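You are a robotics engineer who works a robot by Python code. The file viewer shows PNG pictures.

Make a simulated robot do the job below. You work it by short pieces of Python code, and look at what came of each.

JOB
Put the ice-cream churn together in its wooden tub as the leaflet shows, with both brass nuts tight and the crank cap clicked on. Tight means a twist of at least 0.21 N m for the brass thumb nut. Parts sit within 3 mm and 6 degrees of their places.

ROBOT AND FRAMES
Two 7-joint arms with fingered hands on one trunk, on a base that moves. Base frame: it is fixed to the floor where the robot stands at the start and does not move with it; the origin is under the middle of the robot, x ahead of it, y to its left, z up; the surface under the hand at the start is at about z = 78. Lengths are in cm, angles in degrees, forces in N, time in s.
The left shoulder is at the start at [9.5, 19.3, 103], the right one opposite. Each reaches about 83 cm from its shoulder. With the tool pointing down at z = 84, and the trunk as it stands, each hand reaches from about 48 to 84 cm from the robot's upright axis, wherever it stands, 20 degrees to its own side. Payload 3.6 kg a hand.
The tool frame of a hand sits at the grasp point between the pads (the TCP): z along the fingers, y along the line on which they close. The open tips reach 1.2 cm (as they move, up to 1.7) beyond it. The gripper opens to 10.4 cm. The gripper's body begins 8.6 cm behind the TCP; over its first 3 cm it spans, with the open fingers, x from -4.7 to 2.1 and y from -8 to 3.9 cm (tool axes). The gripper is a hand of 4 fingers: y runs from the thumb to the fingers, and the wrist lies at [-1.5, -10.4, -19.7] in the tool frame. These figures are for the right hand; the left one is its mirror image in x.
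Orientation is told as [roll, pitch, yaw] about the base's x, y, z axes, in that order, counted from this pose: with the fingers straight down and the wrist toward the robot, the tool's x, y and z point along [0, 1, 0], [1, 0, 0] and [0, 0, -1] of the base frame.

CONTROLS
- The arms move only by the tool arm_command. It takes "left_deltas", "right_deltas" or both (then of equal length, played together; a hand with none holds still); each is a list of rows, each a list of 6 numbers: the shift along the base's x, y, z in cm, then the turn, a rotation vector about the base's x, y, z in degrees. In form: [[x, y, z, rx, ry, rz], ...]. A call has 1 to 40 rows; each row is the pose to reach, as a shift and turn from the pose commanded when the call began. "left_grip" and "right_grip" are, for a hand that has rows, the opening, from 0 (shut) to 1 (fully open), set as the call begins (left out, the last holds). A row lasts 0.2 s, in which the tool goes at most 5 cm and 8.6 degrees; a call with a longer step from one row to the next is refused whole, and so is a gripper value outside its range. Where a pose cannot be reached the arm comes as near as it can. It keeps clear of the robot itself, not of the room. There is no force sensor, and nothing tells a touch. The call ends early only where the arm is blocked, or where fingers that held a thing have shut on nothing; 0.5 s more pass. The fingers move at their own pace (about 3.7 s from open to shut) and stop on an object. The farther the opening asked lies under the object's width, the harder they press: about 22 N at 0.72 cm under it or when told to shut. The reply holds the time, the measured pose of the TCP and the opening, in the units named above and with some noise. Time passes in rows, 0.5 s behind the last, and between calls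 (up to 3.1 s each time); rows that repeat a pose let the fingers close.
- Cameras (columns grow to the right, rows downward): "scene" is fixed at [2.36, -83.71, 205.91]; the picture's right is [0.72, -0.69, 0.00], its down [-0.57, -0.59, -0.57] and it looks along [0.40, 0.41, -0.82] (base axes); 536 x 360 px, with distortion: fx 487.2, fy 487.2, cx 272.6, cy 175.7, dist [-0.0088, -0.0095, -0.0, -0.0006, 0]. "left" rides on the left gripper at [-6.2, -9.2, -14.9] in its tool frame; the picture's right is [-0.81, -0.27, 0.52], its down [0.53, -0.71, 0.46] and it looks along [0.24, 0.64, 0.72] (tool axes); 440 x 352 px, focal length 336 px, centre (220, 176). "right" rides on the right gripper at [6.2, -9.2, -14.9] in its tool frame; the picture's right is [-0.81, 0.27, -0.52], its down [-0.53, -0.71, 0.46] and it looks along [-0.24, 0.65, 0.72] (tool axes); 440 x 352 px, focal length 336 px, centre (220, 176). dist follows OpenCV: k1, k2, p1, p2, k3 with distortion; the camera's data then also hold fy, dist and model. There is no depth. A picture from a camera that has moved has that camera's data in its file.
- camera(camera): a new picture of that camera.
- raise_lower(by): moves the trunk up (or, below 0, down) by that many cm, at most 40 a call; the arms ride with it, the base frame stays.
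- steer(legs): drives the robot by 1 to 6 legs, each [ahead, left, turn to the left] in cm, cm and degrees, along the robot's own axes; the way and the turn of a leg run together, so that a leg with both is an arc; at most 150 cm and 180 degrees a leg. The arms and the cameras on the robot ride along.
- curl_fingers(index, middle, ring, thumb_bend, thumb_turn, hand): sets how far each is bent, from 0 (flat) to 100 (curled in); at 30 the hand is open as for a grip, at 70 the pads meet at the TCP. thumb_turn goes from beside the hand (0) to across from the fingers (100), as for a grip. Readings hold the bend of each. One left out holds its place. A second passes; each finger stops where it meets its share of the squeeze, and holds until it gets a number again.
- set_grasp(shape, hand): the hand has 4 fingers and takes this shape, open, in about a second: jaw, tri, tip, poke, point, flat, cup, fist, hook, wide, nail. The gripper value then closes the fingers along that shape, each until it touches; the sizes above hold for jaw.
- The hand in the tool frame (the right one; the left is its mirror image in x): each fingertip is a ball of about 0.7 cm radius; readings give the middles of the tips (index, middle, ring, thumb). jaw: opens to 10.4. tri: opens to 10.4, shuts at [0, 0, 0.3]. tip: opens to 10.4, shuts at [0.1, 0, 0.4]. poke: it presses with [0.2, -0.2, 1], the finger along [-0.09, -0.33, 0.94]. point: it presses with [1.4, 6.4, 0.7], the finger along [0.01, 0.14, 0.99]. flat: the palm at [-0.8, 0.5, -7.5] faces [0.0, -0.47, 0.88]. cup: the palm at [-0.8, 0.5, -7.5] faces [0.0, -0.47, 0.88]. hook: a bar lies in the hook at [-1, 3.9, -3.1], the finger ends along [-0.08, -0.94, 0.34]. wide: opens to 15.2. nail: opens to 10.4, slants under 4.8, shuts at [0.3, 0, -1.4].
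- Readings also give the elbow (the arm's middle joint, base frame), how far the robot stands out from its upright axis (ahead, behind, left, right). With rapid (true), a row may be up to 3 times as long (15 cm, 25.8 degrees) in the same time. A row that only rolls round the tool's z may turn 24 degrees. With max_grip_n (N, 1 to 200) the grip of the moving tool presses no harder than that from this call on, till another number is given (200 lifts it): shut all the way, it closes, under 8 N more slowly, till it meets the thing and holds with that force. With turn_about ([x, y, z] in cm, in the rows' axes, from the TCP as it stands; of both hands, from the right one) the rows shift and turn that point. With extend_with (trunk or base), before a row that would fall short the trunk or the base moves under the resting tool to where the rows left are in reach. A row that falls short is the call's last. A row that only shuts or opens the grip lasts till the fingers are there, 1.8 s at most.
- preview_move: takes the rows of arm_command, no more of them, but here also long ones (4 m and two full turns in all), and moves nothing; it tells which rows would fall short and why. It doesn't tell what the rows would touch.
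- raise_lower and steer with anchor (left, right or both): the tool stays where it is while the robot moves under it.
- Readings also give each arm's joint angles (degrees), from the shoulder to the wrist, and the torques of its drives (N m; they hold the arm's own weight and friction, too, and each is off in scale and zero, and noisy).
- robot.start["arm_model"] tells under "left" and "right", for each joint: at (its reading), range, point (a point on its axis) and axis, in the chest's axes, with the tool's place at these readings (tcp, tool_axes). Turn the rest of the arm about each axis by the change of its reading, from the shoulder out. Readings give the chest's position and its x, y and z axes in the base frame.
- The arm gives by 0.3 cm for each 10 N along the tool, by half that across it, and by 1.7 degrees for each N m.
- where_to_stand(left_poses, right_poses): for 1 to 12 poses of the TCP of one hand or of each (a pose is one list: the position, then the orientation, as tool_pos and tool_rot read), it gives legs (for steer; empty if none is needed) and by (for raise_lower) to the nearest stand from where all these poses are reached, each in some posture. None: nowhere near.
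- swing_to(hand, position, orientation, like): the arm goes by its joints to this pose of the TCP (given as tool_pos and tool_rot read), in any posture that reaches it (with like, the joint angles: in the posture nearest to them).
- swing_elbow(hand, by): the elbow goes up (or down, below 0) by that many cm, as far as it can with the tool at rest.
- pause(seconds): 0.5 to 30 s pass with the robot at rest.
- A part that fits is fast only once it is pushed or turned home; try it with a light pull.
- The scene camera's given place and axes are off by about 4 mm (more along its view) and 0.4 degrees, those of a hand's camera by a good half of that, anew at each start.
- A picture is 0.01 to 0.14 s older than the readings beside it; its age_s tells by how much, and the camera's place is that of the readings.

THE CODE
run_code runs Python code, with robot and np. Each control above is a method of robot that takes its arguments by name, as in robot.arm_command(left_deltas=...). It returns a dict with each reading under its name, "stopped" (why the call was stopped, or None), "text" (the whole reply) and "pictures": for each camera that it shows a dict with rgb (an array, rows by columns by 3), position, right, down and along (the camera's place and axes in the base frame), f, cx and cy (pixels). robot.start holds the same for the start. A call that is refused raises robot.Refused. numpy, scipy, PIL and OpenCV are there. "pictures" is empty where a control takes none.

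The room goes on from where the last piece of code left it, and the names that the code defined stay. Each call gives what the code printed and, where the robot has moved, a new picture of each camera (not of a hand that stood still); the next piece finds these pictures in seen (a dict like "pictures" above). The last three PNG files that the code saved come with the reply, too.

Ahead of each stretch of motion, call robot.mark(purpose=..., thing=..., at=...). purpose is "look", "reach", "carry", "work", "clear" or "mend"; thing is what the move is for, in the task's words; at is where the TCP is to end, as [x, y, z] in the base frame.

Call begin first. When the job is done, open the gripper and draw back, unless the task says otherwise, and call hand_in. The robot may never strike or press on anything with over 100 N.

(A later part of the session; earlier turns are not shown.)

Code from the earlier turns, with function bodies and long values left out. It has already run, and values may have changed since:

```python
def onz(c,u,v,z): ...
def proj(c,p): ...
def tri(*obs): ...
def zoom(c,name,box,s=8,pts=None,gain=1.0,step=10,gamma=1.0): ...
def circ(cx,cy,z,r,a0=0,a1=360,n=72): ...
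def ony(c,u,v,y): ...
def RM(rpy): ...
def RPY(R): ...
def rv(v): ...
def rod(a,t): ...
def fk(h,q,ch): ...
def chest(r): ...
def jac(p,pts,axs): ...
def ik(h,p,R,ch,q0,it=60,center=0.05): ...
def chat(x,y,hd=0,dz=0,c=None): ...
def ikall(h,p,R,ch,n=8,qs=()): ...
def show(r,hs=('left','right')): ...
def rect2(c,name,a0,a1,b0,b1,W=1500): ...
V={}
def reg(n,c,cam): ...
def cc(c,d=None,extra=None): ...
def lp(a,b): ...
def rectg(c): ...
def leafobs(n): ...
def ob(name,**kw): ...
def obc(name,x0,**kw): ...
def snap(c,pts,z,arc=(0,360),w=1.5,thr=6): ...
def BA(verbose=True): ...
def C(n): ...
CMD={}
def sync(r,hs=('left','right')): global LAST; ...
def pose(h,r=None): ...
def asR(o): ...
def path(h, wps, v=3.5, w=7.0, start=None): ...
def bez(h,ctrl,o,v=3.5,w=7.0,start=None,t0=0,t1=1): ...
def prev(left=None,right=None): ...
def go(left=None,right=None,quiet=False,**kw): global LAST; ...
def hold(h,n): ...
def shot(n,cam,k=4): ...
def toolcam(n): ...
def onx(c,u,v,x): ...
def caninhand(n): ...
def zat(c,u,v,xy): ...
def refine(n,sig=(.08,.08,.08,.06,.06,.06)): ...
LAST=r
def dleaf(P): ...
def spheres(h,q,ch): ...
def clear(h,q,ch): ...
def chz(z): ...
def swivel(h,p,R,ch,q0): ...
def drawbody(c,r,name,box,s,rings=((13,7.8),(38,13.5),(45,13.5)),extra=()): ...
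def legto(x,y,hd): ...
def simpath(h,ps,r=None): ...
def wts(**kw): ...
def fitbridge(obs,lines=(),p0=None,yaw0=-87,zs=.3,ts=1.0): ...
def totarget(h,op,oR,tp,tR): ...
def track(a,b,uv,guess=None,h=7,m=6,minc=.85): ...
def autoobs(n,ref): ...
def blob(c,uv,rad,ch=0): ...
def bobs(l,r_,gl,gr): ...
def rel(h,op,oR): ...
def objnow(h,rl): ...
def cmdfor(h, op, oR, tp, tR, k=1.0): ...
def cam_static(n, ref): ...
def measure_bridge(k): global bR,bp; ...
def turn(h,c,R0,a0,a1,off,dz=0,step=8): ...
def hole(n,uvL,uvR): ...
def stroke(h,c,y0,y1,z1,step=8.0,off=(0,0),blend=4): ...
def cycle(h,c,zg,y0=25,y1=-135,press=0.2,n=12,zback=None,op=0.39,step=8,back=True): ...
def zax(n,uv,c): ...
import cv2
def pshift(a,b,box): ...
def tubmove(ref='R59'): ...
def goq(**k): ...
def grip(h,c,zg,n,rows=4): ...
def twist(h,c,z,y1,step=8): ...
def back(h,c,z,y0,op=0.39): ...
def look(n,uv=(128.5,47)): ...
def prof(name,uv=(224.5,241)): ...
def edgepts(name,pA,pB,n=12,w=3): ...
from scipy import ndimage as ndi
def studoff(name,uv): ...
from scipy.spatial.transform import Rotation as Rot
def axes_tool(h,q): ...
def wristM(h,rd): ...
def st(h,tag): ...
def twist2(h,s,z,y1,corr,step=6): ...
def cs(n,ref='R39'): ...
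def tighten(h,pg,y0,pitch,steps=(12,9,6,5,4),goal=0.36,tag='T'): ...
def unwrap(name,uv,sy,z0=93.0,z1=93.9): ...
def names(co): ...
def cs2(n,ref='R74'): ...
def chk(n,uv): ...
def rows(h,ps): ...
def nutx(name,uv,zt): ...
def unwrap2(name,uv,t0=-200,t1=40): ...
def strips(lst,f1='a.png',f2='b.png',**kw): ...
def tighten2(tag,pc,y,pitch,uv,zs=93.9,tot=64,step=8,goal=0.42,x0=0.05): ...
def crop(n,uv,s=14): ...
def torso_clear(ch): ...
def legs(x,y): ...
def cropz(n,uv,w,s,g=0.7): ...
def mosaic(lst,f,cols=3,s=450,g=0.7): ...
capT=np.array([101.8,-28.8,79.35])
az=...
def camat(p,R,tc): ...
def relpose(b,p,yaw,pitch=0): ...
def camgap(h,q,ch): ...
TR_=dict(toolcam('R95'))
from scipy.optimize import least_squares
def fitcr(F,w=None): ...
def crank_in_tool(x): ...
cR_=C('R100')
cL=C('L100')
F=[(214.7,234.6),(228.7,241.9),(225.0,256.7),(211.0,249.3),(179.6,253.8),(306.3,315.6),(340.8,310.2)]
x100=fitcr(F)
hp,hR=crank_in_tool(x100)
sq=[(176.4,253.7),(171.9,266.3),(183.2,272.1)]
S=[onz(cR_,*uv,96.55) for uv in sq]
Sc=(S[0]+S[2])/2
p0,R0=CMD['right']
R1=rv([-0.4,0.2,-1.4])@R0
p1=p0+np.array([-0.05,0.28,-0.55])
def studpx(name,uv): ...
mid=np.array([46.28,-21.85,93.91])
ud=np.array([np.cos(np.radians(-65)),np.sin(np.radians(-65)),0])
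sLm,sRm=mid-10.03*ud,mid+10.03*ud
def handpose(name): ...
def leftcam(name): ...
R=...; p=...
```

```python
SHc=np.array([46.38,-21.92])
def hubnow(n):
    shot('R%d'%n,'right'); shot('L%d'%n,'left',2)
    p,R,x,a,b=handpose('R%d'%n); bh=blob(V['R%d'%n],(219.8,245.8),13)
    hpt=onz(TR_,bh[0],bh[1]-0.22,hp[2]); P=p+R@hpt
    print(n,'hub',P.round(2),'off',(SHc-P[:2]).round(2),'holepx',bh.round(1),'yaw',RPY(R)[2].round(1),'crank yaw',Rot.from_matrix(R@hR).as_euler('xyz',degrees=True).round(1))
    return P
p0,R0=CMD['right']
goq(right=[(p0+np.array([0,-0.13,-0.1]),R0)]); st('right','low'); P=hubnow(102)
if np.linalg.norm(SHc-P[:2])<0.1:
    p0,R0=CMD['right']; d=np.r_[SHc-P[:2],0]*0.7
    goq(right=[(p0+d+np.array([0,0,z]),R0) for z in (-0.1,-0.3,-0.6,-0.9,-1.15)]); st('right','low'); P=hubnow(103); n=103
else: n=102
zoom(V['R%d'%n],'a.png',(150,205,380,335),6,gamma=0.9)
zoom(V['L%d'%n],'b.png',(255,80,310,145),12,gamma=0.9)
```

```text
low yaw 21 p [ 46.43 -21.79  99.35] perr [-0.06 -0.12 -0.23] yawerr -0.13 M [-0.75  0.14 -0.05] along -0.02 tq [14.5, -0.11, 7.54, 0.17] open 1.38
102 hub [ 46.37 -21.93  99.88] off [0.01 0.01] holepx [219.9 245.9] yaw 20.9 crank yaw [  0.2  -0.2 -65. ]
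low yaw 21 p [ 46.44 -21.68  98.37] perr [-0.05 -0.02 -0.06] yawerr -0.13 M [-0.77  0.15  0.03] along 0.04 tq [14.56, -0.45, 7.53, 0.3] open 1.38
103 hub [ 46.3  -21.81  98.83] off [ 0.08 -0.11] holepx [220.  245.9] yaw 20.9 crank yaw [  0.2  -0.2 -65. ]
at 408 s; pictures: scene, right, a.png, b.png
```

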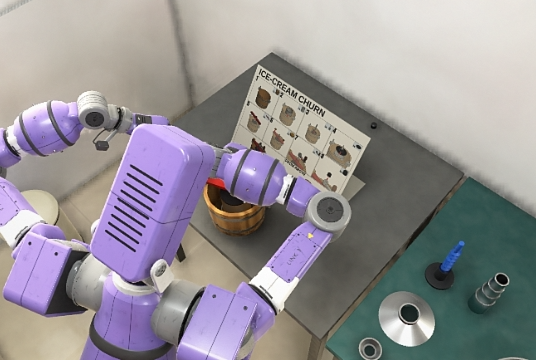

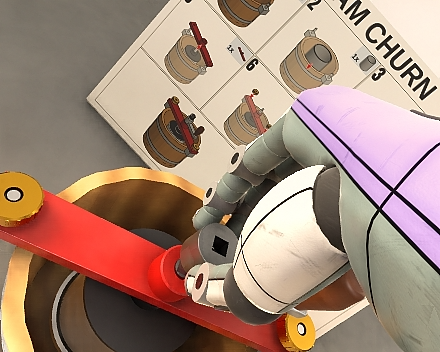

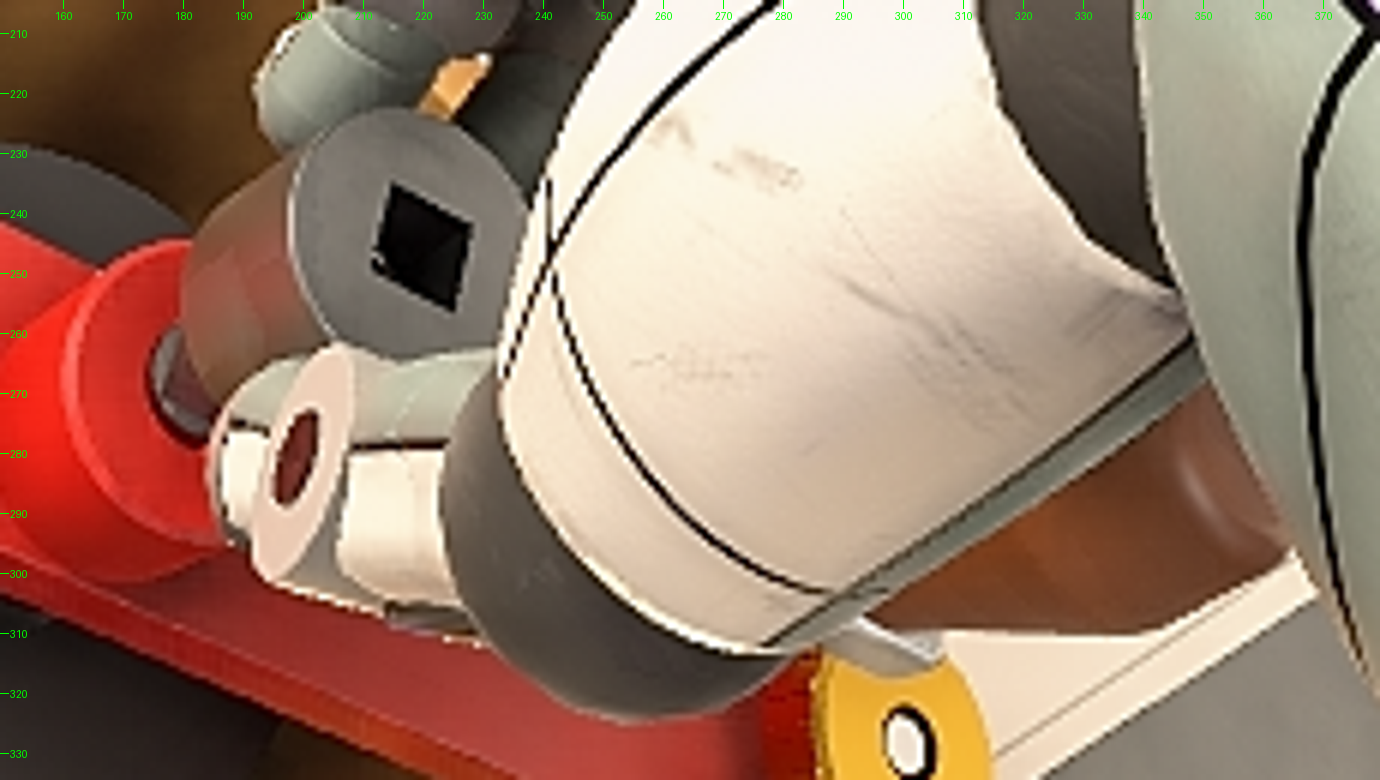

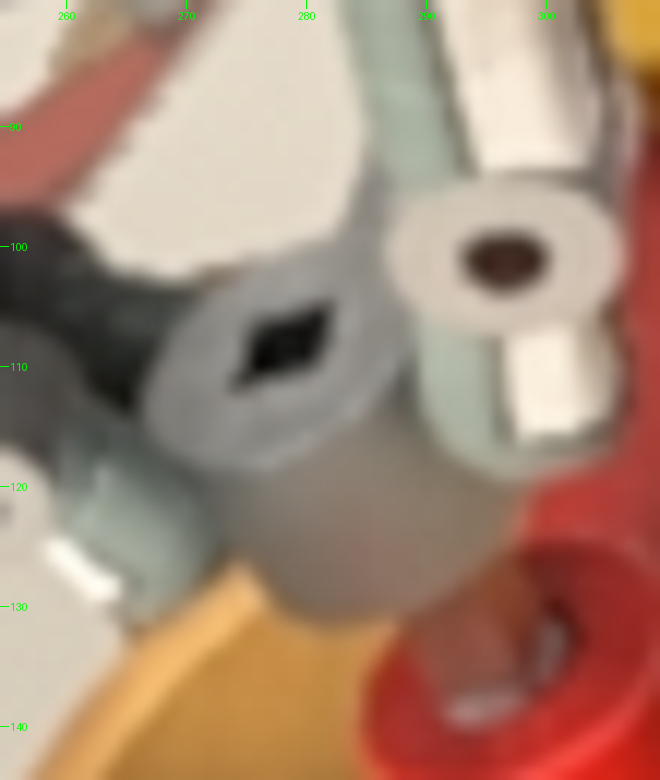

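```python
p0,R0=CMD['right']; d=np.array([0.06,-0.1,0])
goq(right=[(p0+d+np.array([0,0,z]),R0) for z in (-0.05,-0.2,-0.35,-0.5,-0.62)]); st('right','low'); P=hubnow(104); n=104
zoom(V['R%d'%n],'a.png',(150,205,380,335),6,gamma=0.9)
zoom(V['L%d'%n],'b.png',(255,80,310,145),12,gamma=0.9)
```

```text
low yaw 21 p [ 46.55 -21.8   97.62] perr [-0.   -0.04 -0.19] yawerr -0.13 M [-0.75  0.15  0.03] along 0.04 tq [14.48, -0.06, 7.47, 0.29] open 1.38
104 hub [ 46.45 -21.91  98.16] off [-0.07 -0.01] holepx [220.8 245.3] yaw 20.8 crank yaw [  0.2  -0.3 -65. ]
at 409 s; pictures: scene, right, a.png, b.png
```

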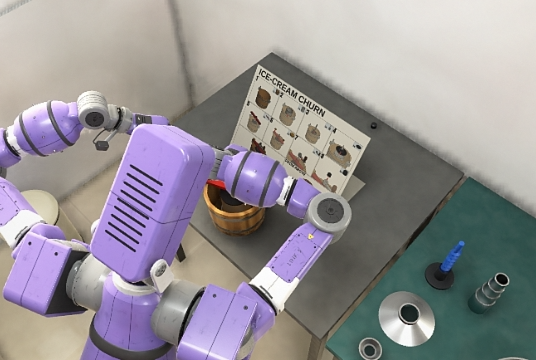

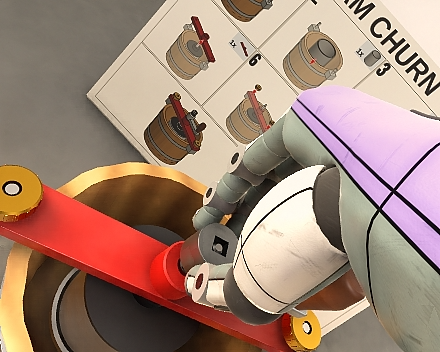

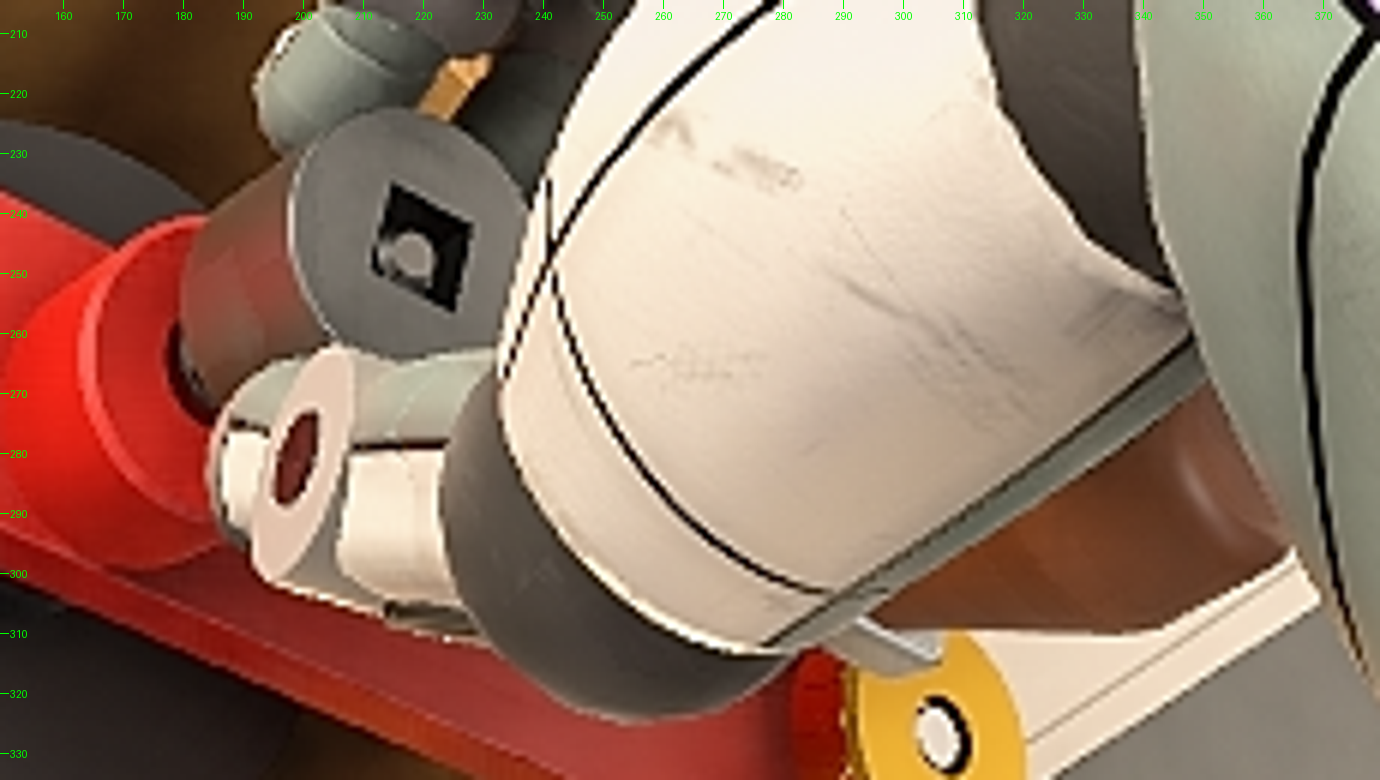

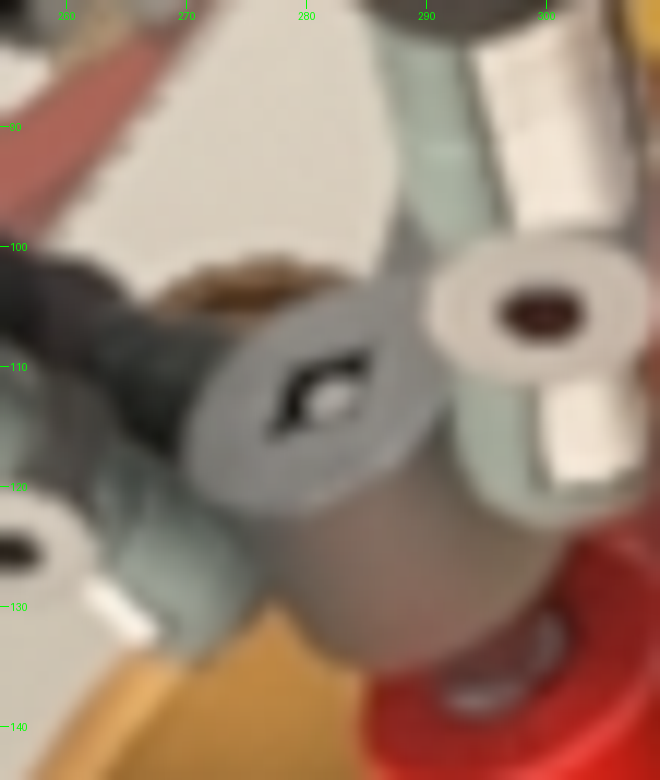

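```python
p0,R0=CMD['right']; d=np.array([-0.02,0,0])
goq(right=[(p0+d+np.array([0,0,z]),R0) for z in (-0.4,-0.8,-1.2,-1.5,-1.75,-1.9)]); st('right','low')
shot('R105','right');shot('L105','left'); n=105
p,R,*_=handpose('R105'); print(p+R@hp,LAST['right_fingertips'])
zoom(V['R%d'%n],'a.png',(150,205,380,335),6,gamma=0.9)
zoom(V['L%d'%n],'b.png',(265,95,325,165),12,gamma=0.9)
```

```text
low yaw 21 p [ 46.5  -21.75  96.34] perr [-0.03  0.01  0.43] yawerr -0.13 M [-0.01 -0.23  0.19] along 0.06 tq [10.46, 0.2, 3.94, 0.24] open 1.39
[ 46.39 -21.9   96.76] [[0.81, 1.19, 0.5], [-0.96, 1.3, 0.45], [-2.47, -0.38, -6.56], [-0.19, -2.03, 0.27]]
at 411 s; pictures: scene, right, a.png, b.png
```

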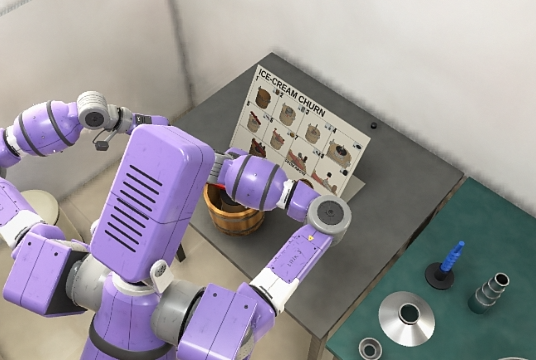

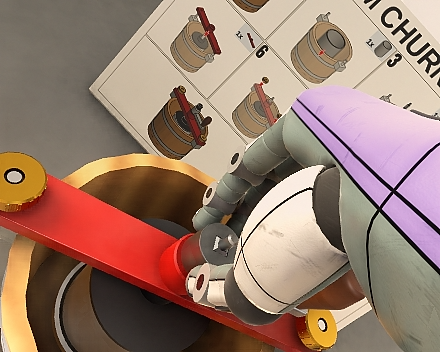

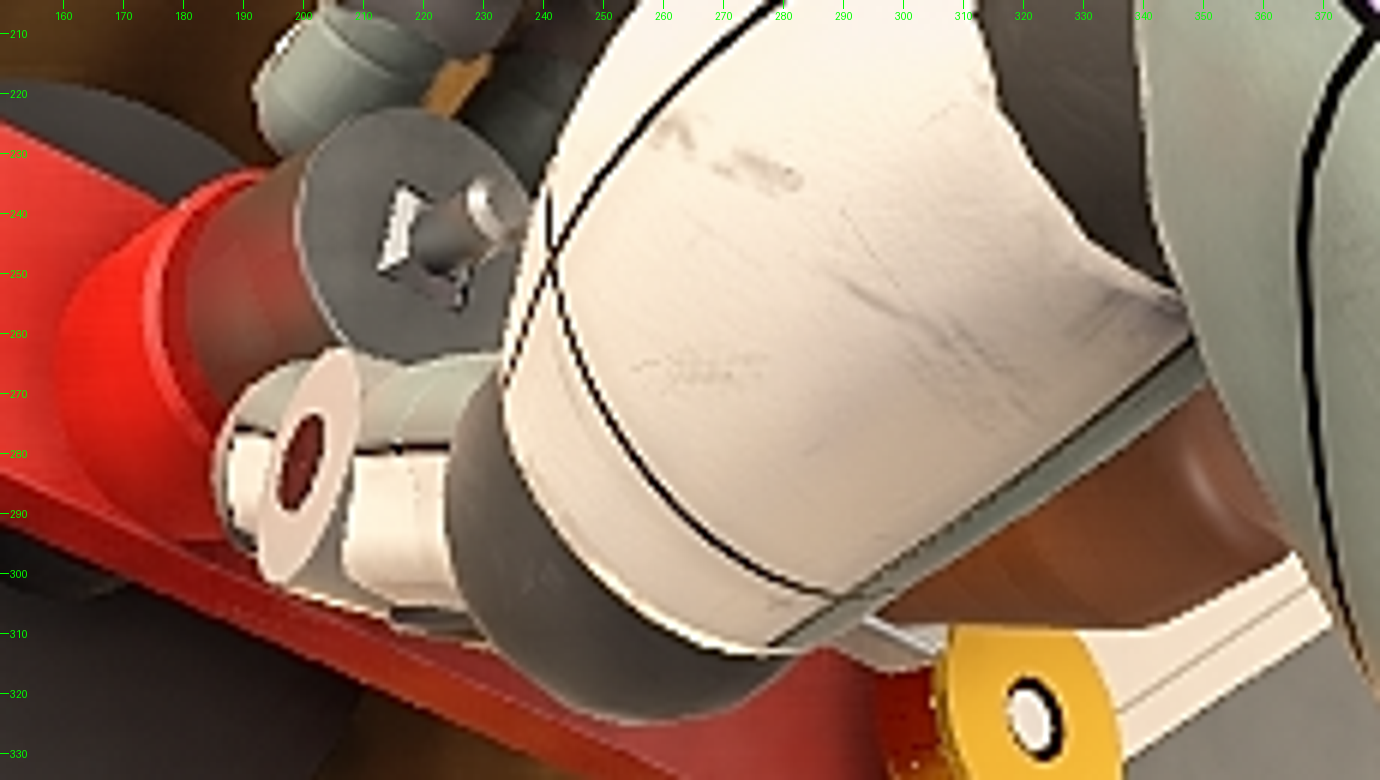

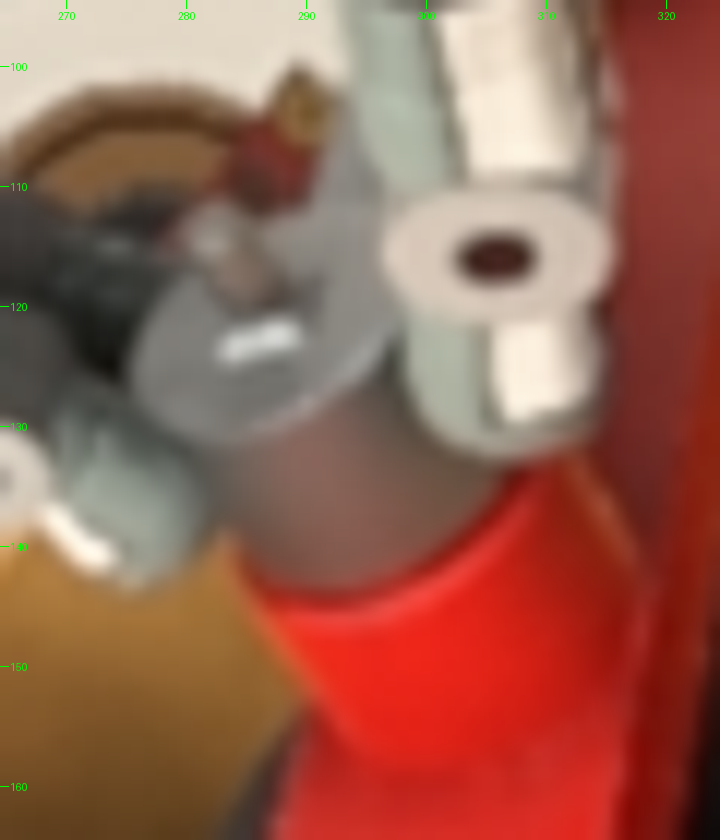

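```python
bK=(31.0,-32.8,32); b0=LAST['robot x, y, heading']
print(torso_clear(chat(*bK,c=chz(113.4))),legs(*bK[:2]))
relK=(48,-44,102); yk=33
pR,RR=relpose(b0,relK,yk); print(pR,RPY(RR))
p0,R0=CMD['right']
ps=[(p0+np.array([0,0,z]),R0) for z in (0.35,0.5,0.5,0.5,1.5,3.2)]
ps+=bez('right',[ps[-1][0]+np.array([0,0,7]),np.array([52,-38,108.]),pR],RR,start=ps[-1],t0=0.25)
print(np.array([np.r_[p,RPY(R)[2]] for p,R in ps]).round(1)); print(prev(right=ps).split('\n')[0])
robot.mark(purpose="clear",thing="crank",at=[round(float(v),1) for v in pR])
go(right=ps,right_grip=0.4)
shot('L106','left'); zoom(V['L106'],'a.png',(240,30,360,260),5)
q=np.array(LAST['right_joint angles'])
print([np.round(clear('right',q,chat(*(np.array(b0)+(np.array(bK)-np.array(b0))*t),c=chz(113.4))),1).tolist() for t in np.linspace(0,1,9)])
ql=np.array(LAST['left_joint angles'])
print([np.round(clear('left',ql,chat(*(np.array(b0)+(np.array(bK)-np.array(b0))*t),c=chz(113.4)))[0],1).tolist() for t in np.linspace(0,1,9)])
```

```text
(np.float64(2.9), np.float64(5.9)) 29.9
[ 63.   -62.49 102.  ] [ 0.   0.  57.8]
[[ 46.5 -21.8  96.3  21.1]
 [ 46.5 -21.8  96.4  21.1]
 [ 46.5 -21.8  96.4  21.1]
 [ 46.5 -21.8  96.4  21.1]
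 [ 46.5 -21.8  97.4  21.1]
 [ 46.5 -21.8  99.1  21.1]
 [ 46.6 -22.1 100.7  21.1]
 [ 47.4 -24.3 103.1  21.1]
 [ 48.5 -27.2 104.4  21.1]
 [ 49.6 -30.2 105.1  21.2]
 [ 50.8 -33.4 105.5  24.6]
 [ 52.  -36.5 105.6  28.1]
 [ 53.3 -39.6 105.5  31.6]
 [ 54.5 -42.7 105.4  35.1]
 [ 55.8 -45.8 105.1  38.6]
 [ 57.1 -48.9 104.7  42.1]
 [ 58.4 -51.9 104.2  45.6]
 [ 59.7 -55.  103.7  49.1]
 [ 61.  -58.  103.   52.6]
 [ 62.3 -61.  102.4  56.1]
 [ 63.  -62.5 102.   57.8]]
every row is in reach
t 415.4 stopped None base [0.97, -42.68, 24.8] chest [6.17, -40.26, 113.52] [0.7763, 0.359, -0.5181]
  right [62.93, -62.29, 102.12] [0.3, -0.1, 57.8] open 4.28 q [109.9, 85.5, -60.5, 90.4, 106.7, -75.3, -27.7] 
     tq [8.53, 2.51, 7.92, 0.56, 0.31, 0.58, 0.09] elbow [33.67, -83.08, 112.78] 
     tips [[0.93, 2.78, 0.43], [-0.86, 2.78, 0.4], [-2.51, -0.71, -5.63], [-0.01, -2.86, 0.25]] [54.0, 54.0, 95.0, 53.0, 100.0]
  err right [-0.07  0.2   0.12] [0.24 0.2  0.  ] open 4.28
[[17.7, 39.6], [14.1, 35.4], [10.9, 31.3], [8.0, 27.1], [6.2, 23.0], [6.9, 18.9], [9.6, 14.8], [12.8, 10.7], [14.4, 6.6]]
[31.2, 28.3, 25.4, 22.6, 19.7, 16.9, 14.4, 12.1, 10.3]
at 415 s; pictures: scene, right, a.png
```

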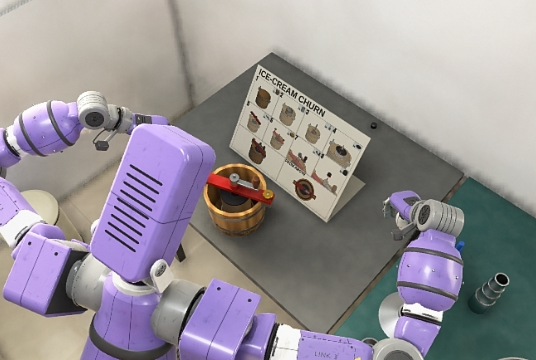

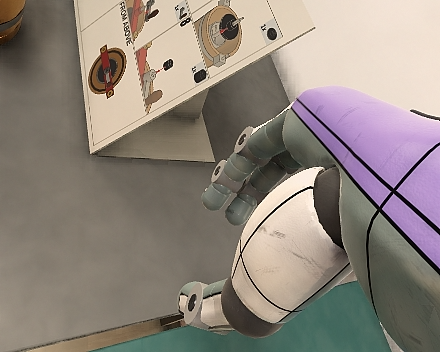

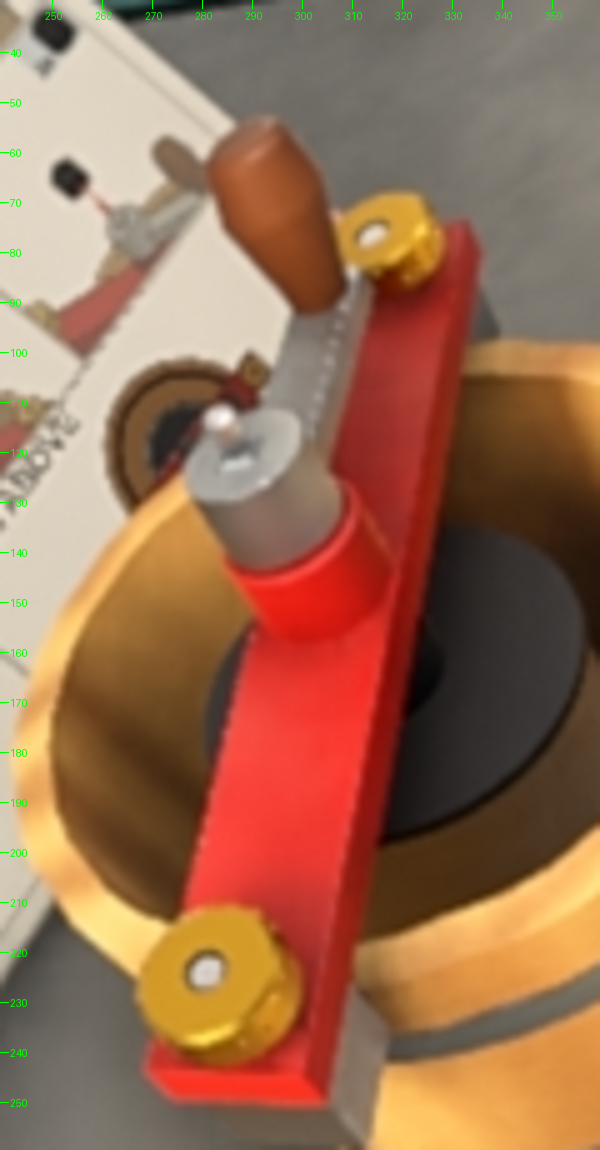

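```python
bK=(30.3,-32.5,32)
ch=chat(*bK,c=chz(113.4))
for psi,roll in ((62,0),(65,-5),(70,-5)):
    o=ik('right',capT,rv([0,roll,0])@RM([0,0,psi]),ch,np.array([80,60,-50,60,107,-60,-60.])); print(o[0].round(),np.round(clear('right',o[0],ch),1))
robot.mark(purpose="reach",thing="crank cap",at=[101.8,-28.8,79.4])
r=robot.steer(legs=[[float(v) for v in legto(*bK)]]); sync(r); show(r)
print(torso_clear(chest(r)))
shot('R107','right'); q=proj(C('R107'),np.array([101.8,-28.8,79.5])); print(q)
zoom(V['R107'],'a.png',(100,0,400,260),4,pts=[q])
```

```text
[ 87.  53. -57.  67.  86. -52. -27.] [ 4.9 -0.8]
[ 85.  55. -57.  71.  85. -48. -29.] [ 4.9 -0.2]
[ 85.  54. -55.  68.  88. -51. -38.] [ 5.1 -0.1]
t 417.8 stopped None base [29.8, -32.5, 32.0] chest [34.92, -29.66, 113.47] [0.7245, 0.454, -0.5186]
  left [60.43, 6.3, 104.5] [0.0, -10.0, -24.6] open 4.45 q [144.9, 72.3, -98.2, 119.0, 111.9, -52.7, -11.6] 
     tq [8.53, -3.05, 9.95, -2.09, 0.24, 0.48, 0.03] elbow [20.35, 18.09, 117.14] 
     tips [[-0.87, 2.92, 0.39], [0.9, 2.89, 0.42], [2.5, -0.72, -5.61], [0.09, -2.96, 0.21]] [53.0, 53.0, 95.0, 51.0, 100.0]
  right [93.92, -44.26, 102.12] [0.1, -0.1, 64.9] open 4.28 q [109.8, 85.7, -60.6, 90.9, 106.5, -75.0, -27.5] 
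     tq [8.04, 1.96, 7.7, 0.45, 0.38, 0.54, 0.08] elbow [67.03, -68.44, 112.82] 
     tips [[0.93, 2.78, 0.43], [-0.86, 2.78, 0.4], [-2.51, -0.71, -5.63], [-0.01, -2.86, 0.25]] [54.0, 54.0, 95.0, 53.0, 100.0]
(np.float64(4.1), np.float64(6.8))
[169.97 188.78]
at 418 s; pictures: scene, right, left, a.png
```

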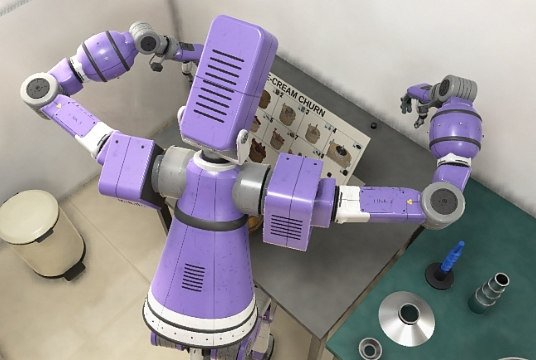

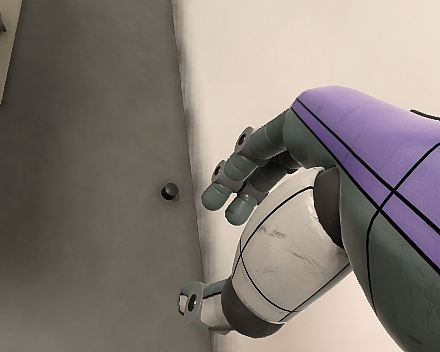

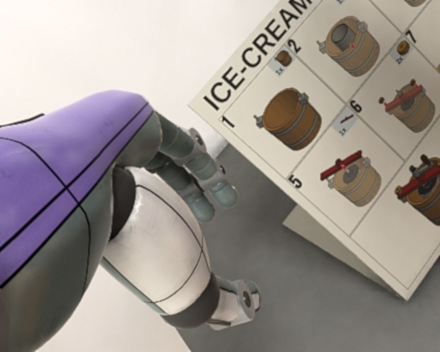

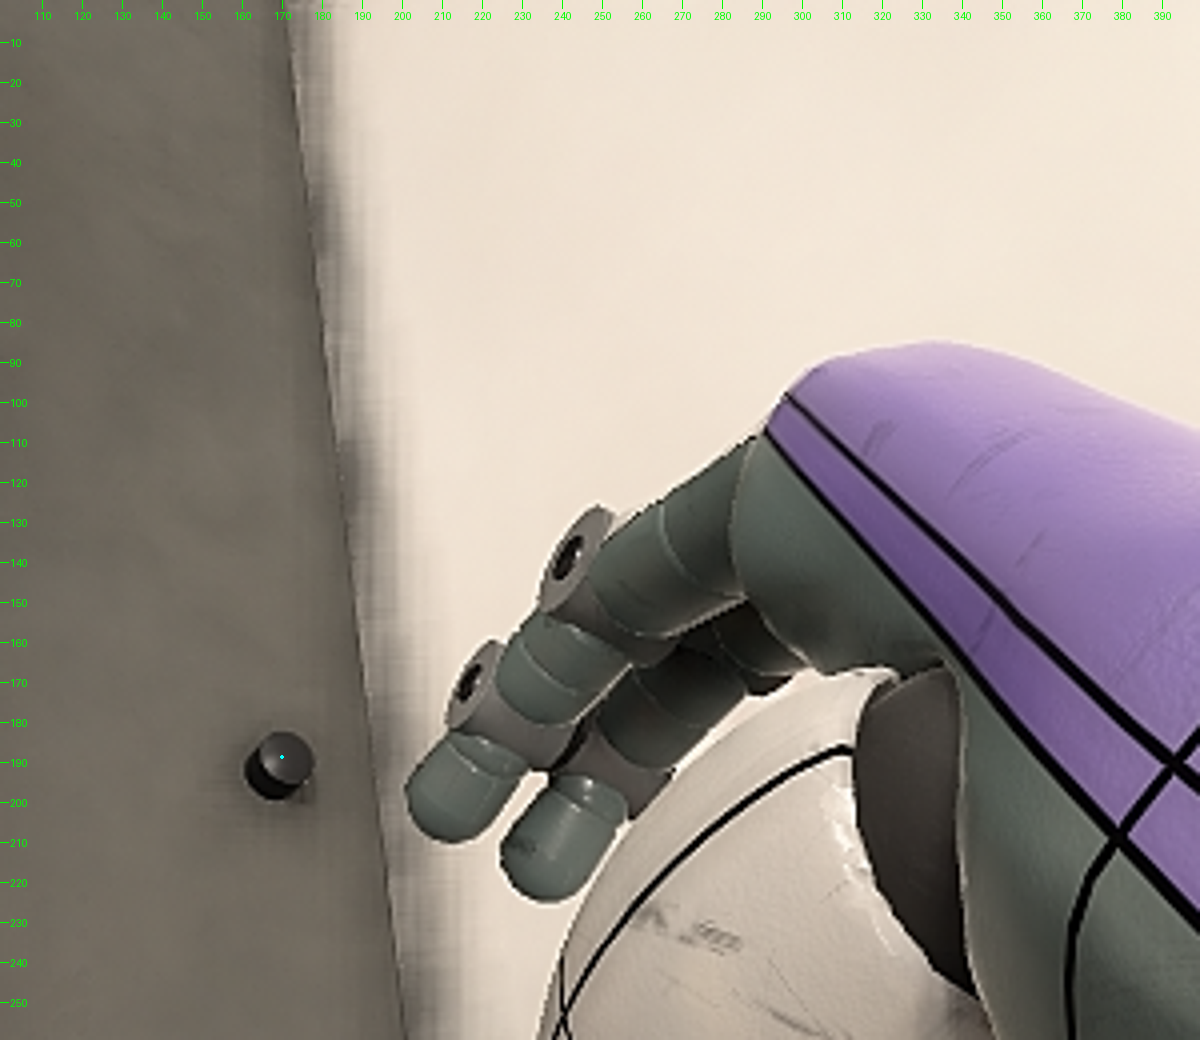

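```python
cS=C('S0'); print('room corner (floor)',onz(cS,194.5,107,0))
print('R98 floor corner',onz(C('R98'),250,10,0), 'ray xy',[onz(C('R98'),252,4,z).round(0) for z in (0,20,40)])
print('scene corner line',[onz(cS,174,2,z).round(0) for z in (40,60,80)])
zoom(V['R98'],'a.png',(200,0,320,70),10); zoom(V['S92'],'b.png',(150,0,300,140),7)
c=C('R107'); print('cap',onz(c,171.3,188.8,79.5),onz(c,167.6,192.6,78.05),'edge',onz(c,192.3,188,78.05),onz(c,171.5,5,78.05))
zoom(V['R107'],'c.png',(155,175,185,205),25,gamma=0.7)
```

```text
room corner (floor) [101.33  85.19   0.  ]
R98 floor corner [118.77 199.74   0.  ] ray xy [array([119., 210.,   0.]), array([112., 164.,  20.]), array([106., 118.,  40.])]
scene corner line [array([123., 122.,  40.]), array([109.,  97.,  60.]), array([94., 72., 80.])]
cap [102.   -28.77  79.5 ] [102.09 -28.64  78.05] edge [106.03 -27.21  78.05] [104.01  14.27  78.05]
at 418 s; pictures: a.png, b.png, c.png
```

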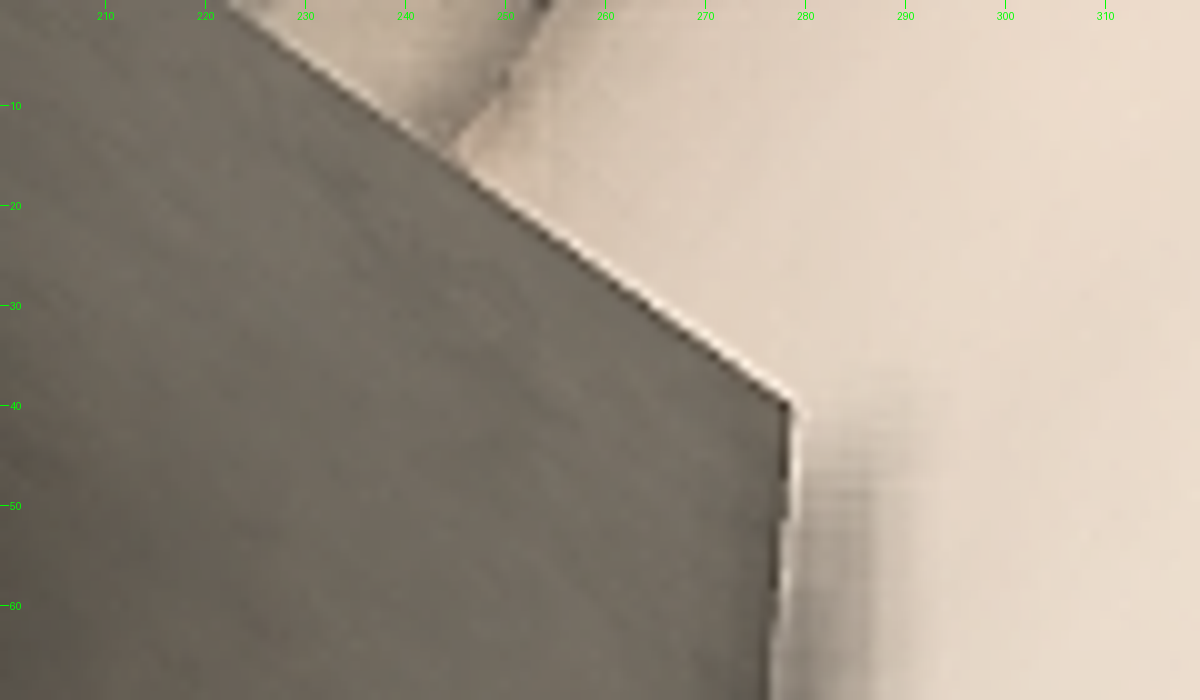

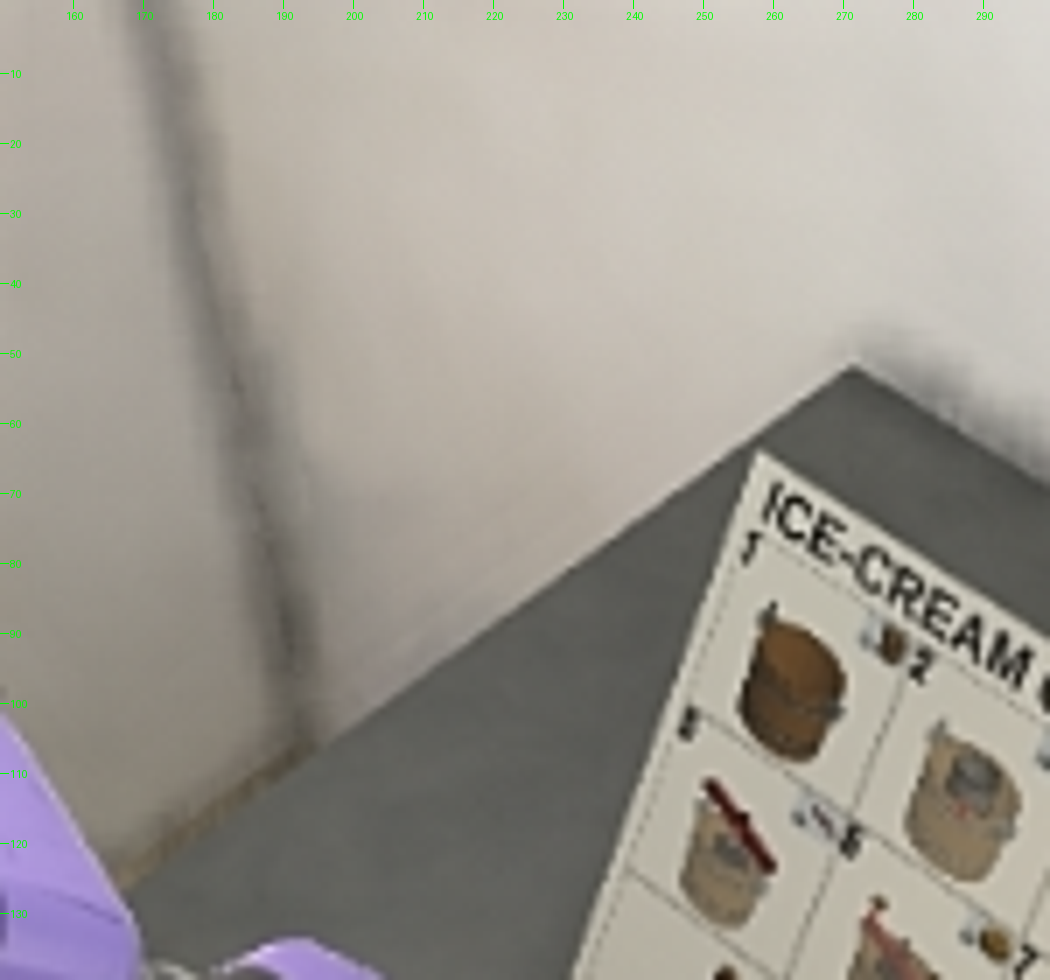

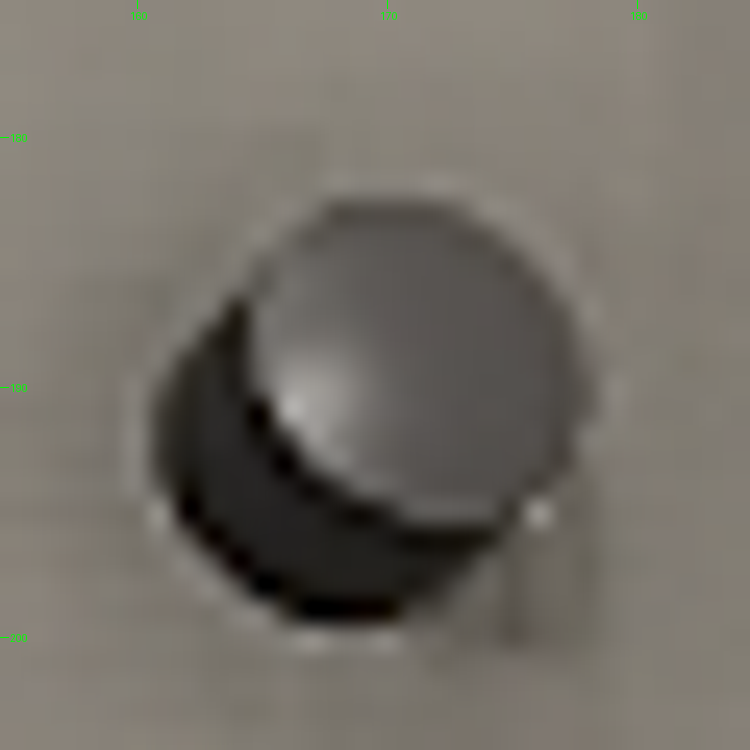

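```python
capT=np.array([102.03,-28.72,79.45]); ch=chest(LAST)
def wallx(q,ch):
    P,r_=spheres('right',q,ch); P=np.array(P); r_=np.array(r_)
    p,R,*_=fk('right',q,ch)
    ex=np.array([p+R@np.array(v) for v in ((-3.5,2.6,-3.6),(-0.9,5.0,-2.3))]); P=np.vstack([P,ex]); r_=np.r_[r_,0.9,0.9]
    e=P[:,0]+r_+0.05*(P[:,1]+28.7); i=np.argmax(e); return round(e[i],1),(R.T@(P[i]-p)).round(1)
for psi in (72,78,84,90):
    for roll in (-7,-10,-14):
        R=RM([roll,0,psi]); o=ik('right',capT,R,ch,np.array([85,55,-57,68,88,-50,-40.]))
        print(psi,roll,o[0].round(),round(clear('right',o[0],ch)[0],1),wallx(o[0],ch),camgap('right',o[0],ch))
```

```text
72 -7 [ 87.  52. -56.  66.  86. -53. -40.] 4.5 (np.float64(106.7), array([-3.5,  2.6, -3.6])) (np.float64(2.3), np.float64(8.9))
72 -10 [ 86.  53. -57.  70.  83. -50. -37.] 4.2 (np.float64(106.5), array([-3.5,  2.6, -3.6])) (np.float64(1.8), np.float64(9.0))
72 -14 [ 86.  55. -59.  74.  78. -47. -33.] 3.9 (np.float64(106.2), array([-3.5,  2.6, -3.6])) (np.float64(1.1), np.float64(9.1))
78 -7 [ 87.  50. -54.  62.  90. -56. -50.] 4.7 (np.float64(106.5), array([-3.5,  2.6, -3.6])) (np.float64(3.4), np.float64(8.5))
78 -10 [ 86.  52. -55.  66.  87. -53. -48.] 4.6 (np.float64(106.3), array([-3.5,  2.6, -3.6])) (np.float64(2.8), np.float64(8.7))
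78 -14 [ 85.  54. -56.  71.  84. -49. -45.] 4.3 (np.float64(106.0), array([-3.5,  2.6, -3.6])) (np.float64(2.1), np.float64(8.9))
84 -7 [ 88.  48. -52.  58.  93. -60. -60.] 3.6 (np.float64(106.3), array([-3.5,  2.6, -3.6])) (np.float64(4.3), np.float64(8.1))
84 -10 [ 86.  50. -53.  62.  91. -57. -58.] 4.7 (np.float64(106.1), array([-3.5,  2.6, -3.6])) (np.float64(3.8), np.float64(8.4))
84 -14 [ 85.  53. -54.  67.  89. -52. -55.] 4.6 (np.float64(105.8), array([-3.5,  2.6, -3.6])) (np.float64(3.1), np.float64(8.6))
90 -7 [ 89.  46. -51.  52.  95. -65. -69.] 2.3 (np.float64(106.4), array([ -2.4, -12.3, -18.3])) (np.float64(5.2), np.float64(7.6))
90 -10 [ 87.  48. -51.  57.  94. -61. -67.] 3.6 (np.float64(105.9), array([-3.5,  2.6, -3.6])) (np.float64(4.7), np.float64(7.9))
90 -14 [ 85.  51. -52.  63.  92. -57. -65.] 4.9 (np.float64(105.6), array([-3.5,  2.6, -3.6])) (np.float64(4.0), np.float64(8.3))
at 418 s; pictures: none, as the robot has not moved
```

```python
Rk=RM([-11,0,84]); p0,R0=CMD['right']
ps=bez('right',[np.array([96.5,-40,92.]),np.array([100.5,-30.5,88.]),capT+np.array([-0.6,-0.1,2.8])],Rk,v=3.0,t1=0.7)
sp=np.round(simpath('right',ps),1); print(sp); print(prev(right=ps).split('\n')[0])
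robot.mark(purpose="reach",thing="crank cap",at=[102.0,-28.7,79.5])
if sp[:,-2].min()>3:
    go(right=ps,right_grip=0.33)
    q=np.array(LAST['right_joint angles']); print(clear('right',q,chest(LAST)),wallx(q,chest(LAST)))
    shot('R108','right'); c=C('R108')
    zoom(V['R108'],'a.png',(160,200,260,300),10,gamma=0.7,pts=[proj(c,p) for p in circ(capT[0],capT[1],79.45,1.0,n=24)]+[proj(c,p) for p in circ(capT[0],capT[1],78.05,1.0,n=24)])
```

```text
[[ 94.3 -43.7 100.8   0.   42.3  67.5 -68.4 112.7  12.6   7.7]
 [ 95.  -42.3  98.3   0.   46.4  68.1 -67.8 112.1  10.4   7.1]
 [ 95.9 -40.7  96.    0.   49.8  69.  -66.9 111.5   8.7   6.5]
 [ 96.8 -38.9  93.9   0.   52.7  70.1 -65.7 110.7   7.5   5.8]
 [ 97.7 -36.9  91.9   0.   55.   71.2 -64.3 109.8   7.1   5.1]
 [ 98.6 -34.9  89.9   0.   56.9  72.3 -62.6 108.9   7.5   4.3]
 [ 99.5 -32.9  88.    0.   58.6  73.3 -60.8 107.9   6.9   3.6]
 [100.4 -31.   85.9   0.   60.4  74.2 -58.8 106.9   6.    2.6]
 [101.2 -29.4  83.6   0.   62.4  74.8 -56.9 105.8   5.    1.7]
 [101.4 -28.8  82.2   0.   63.5  75.  -56.1 105.2   4.7   1.4]]
every row is in reach
t 420.2 stopped None base [29.83, -32.49, 32.0] chest [34.9, -29.66, 113.43] [0.7246, 0.454, -0.5185]
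  right [101.31, -28.92, 82.39] [-11.0, -0.2, 84.0] open 3.57 q [96.2, 56.5, -68.7, 68.4, 99.1, -52.1, -54.0] 
     tq [13.64, 4.32, 7.0, 2.02, 0.31, 0.65, 0.13] elbow [75.1, -56.42, 105.16] 
     tips [[0.76, 2.41, 0.42], [-0.93, 2.42, 0.44], [-2.46, -0.66, -5.49], [0.04, -2.47, 0.3]] [57.0, 57.0, 95.0, 56.0, 100.0]
  err right [-0.12 -0.1   0.14] [ 0.2  -0.02 -0.  ] open 3.57
(4.779333759488627, 1.3909840710543506) (np.float64(105.5), array([-3.5,  2.6, -3.6]))
at 420 s; pictures: scene, right, a.png
```

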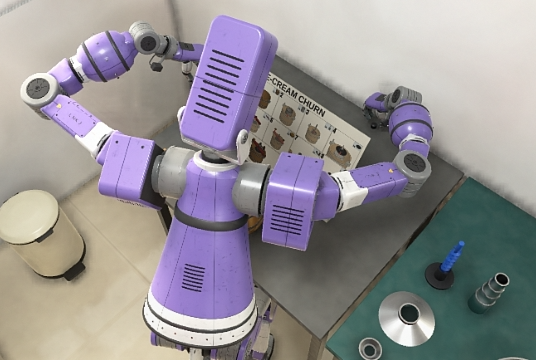

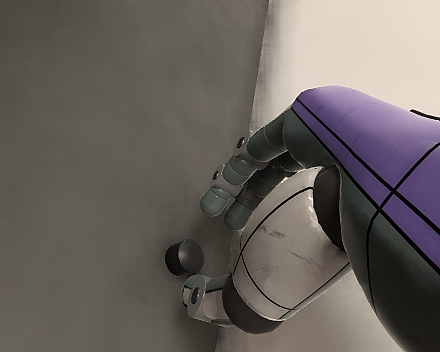

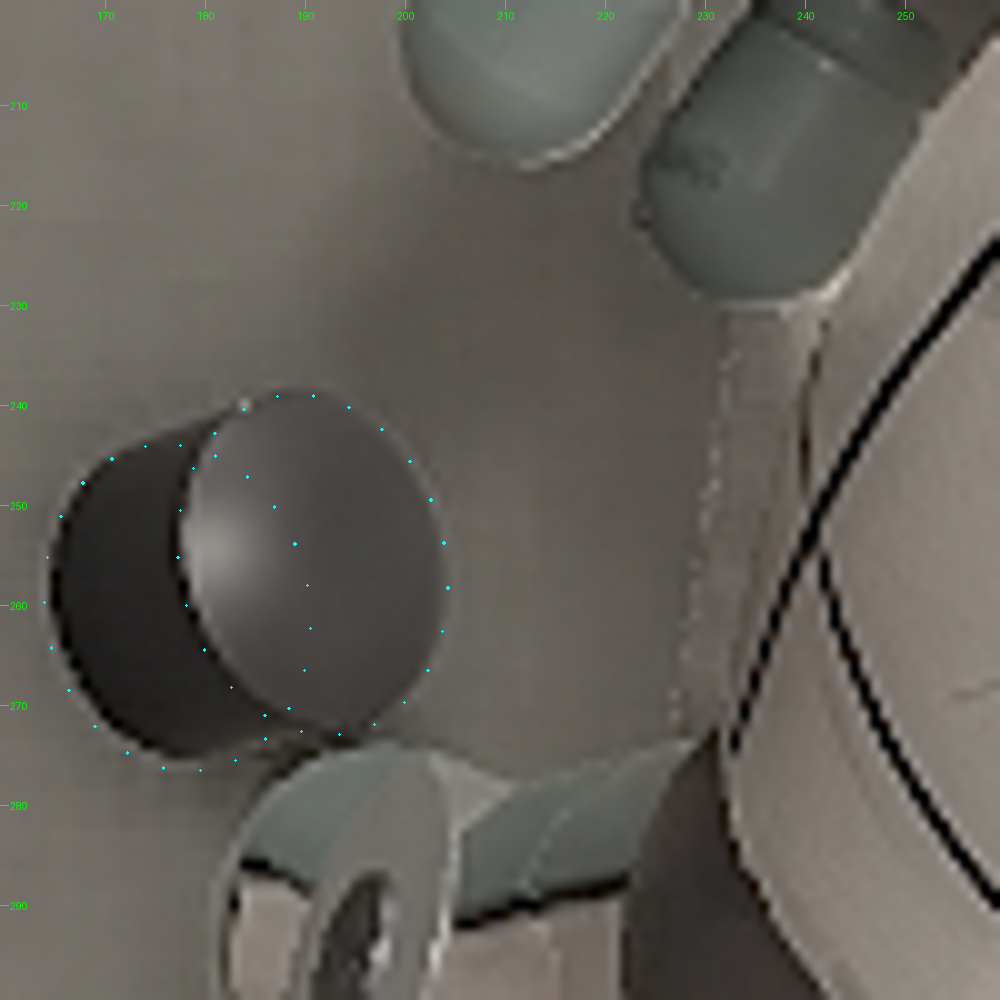

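```python
pg=np.array([102.02,-28.48,79.32])
go(right=path('right',[(pg+np.array([-0.1,0,1.0]),None,0.9),(pg,None,0.5)]),quiet=True); st('right','low')
shot('R109','right',2)
go(right=hold('right',6),right_grip=0.0,max_grip_n=12,quiet=True); st('right','grip'); print(LAST['right_fingertips'])
shot('R110','right')
robot.mark(purpose="carry",thing="crank cap",at=[46.5,-21.8,98.0])
go(right=path('right',[(pg+np.array([-0.5,0,2.4]),None,0.8)]))
shot('R111','right')
mosaic([(n,(208,248),90) for n in ('R109','R110','R111')],'a.png',g=0.7)
```

```text
err right [ 0.06 -0.06  0.18] [ 0.29 -0.13 -0.  ] open 3.56
low yaw 84 p [102.08 -28.54  79.5 ] perr [ 0.06 -0.06  0.18] yawerr 0.00 M [-0.59 -0.12  0.21] along 0.08 tq [13.89, 4.49, 6.52, 1.93] open 3.56
  err right [0.01 0.04 0.12] [ 0.3  -0.03 -0.  ] open 1.03
grip yaw 84 p [102.03 -28.44  79.44] perr [0.01 0.04 0.12] yawerr 0.00 M [-0.26 -0.04  0.13] along 0.08 tq [12.97, 4.47, 5.66, 1.43] open 1.03
[[0.85, 1.22, 0.33], [-0.94, 1.23, 0.38], [-2.58, -0.46, -6.57], [0.02, -1.4, 0.22]]
t 425.5 stopped None base [29.83, -32.49, 32.0] chest [34.9, -29.66, 113.43] [0.7246, 0.454, -0.5185]
  right [101.4, -28.64, 81.77] [-11.1, -0.2, 84.0] open 1.08 q [95.1, 55.6, -67.7, 67.7, 98.2, -51.8, -54.2] 
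     tq [14.17, 3.58, 7.12, 1.45, 0.46, 0.48, 0.06] elbow [74.76, -55.79, 104.51] 
     tips [[0.83, 1.19, 0.43], [-0.95, 1.3, 0.35], [-2.53, -0.38, -6.64], [-0.01, -1.53, 0.3]] [65.0, 66.0, 100.0, 65.0, 100.0]
  err right [-0.12 -0.16  0.05] [ 0.19 -0.12 -0.  ] open 1.08
at 425 s; pictures: scene, right, a.png
```

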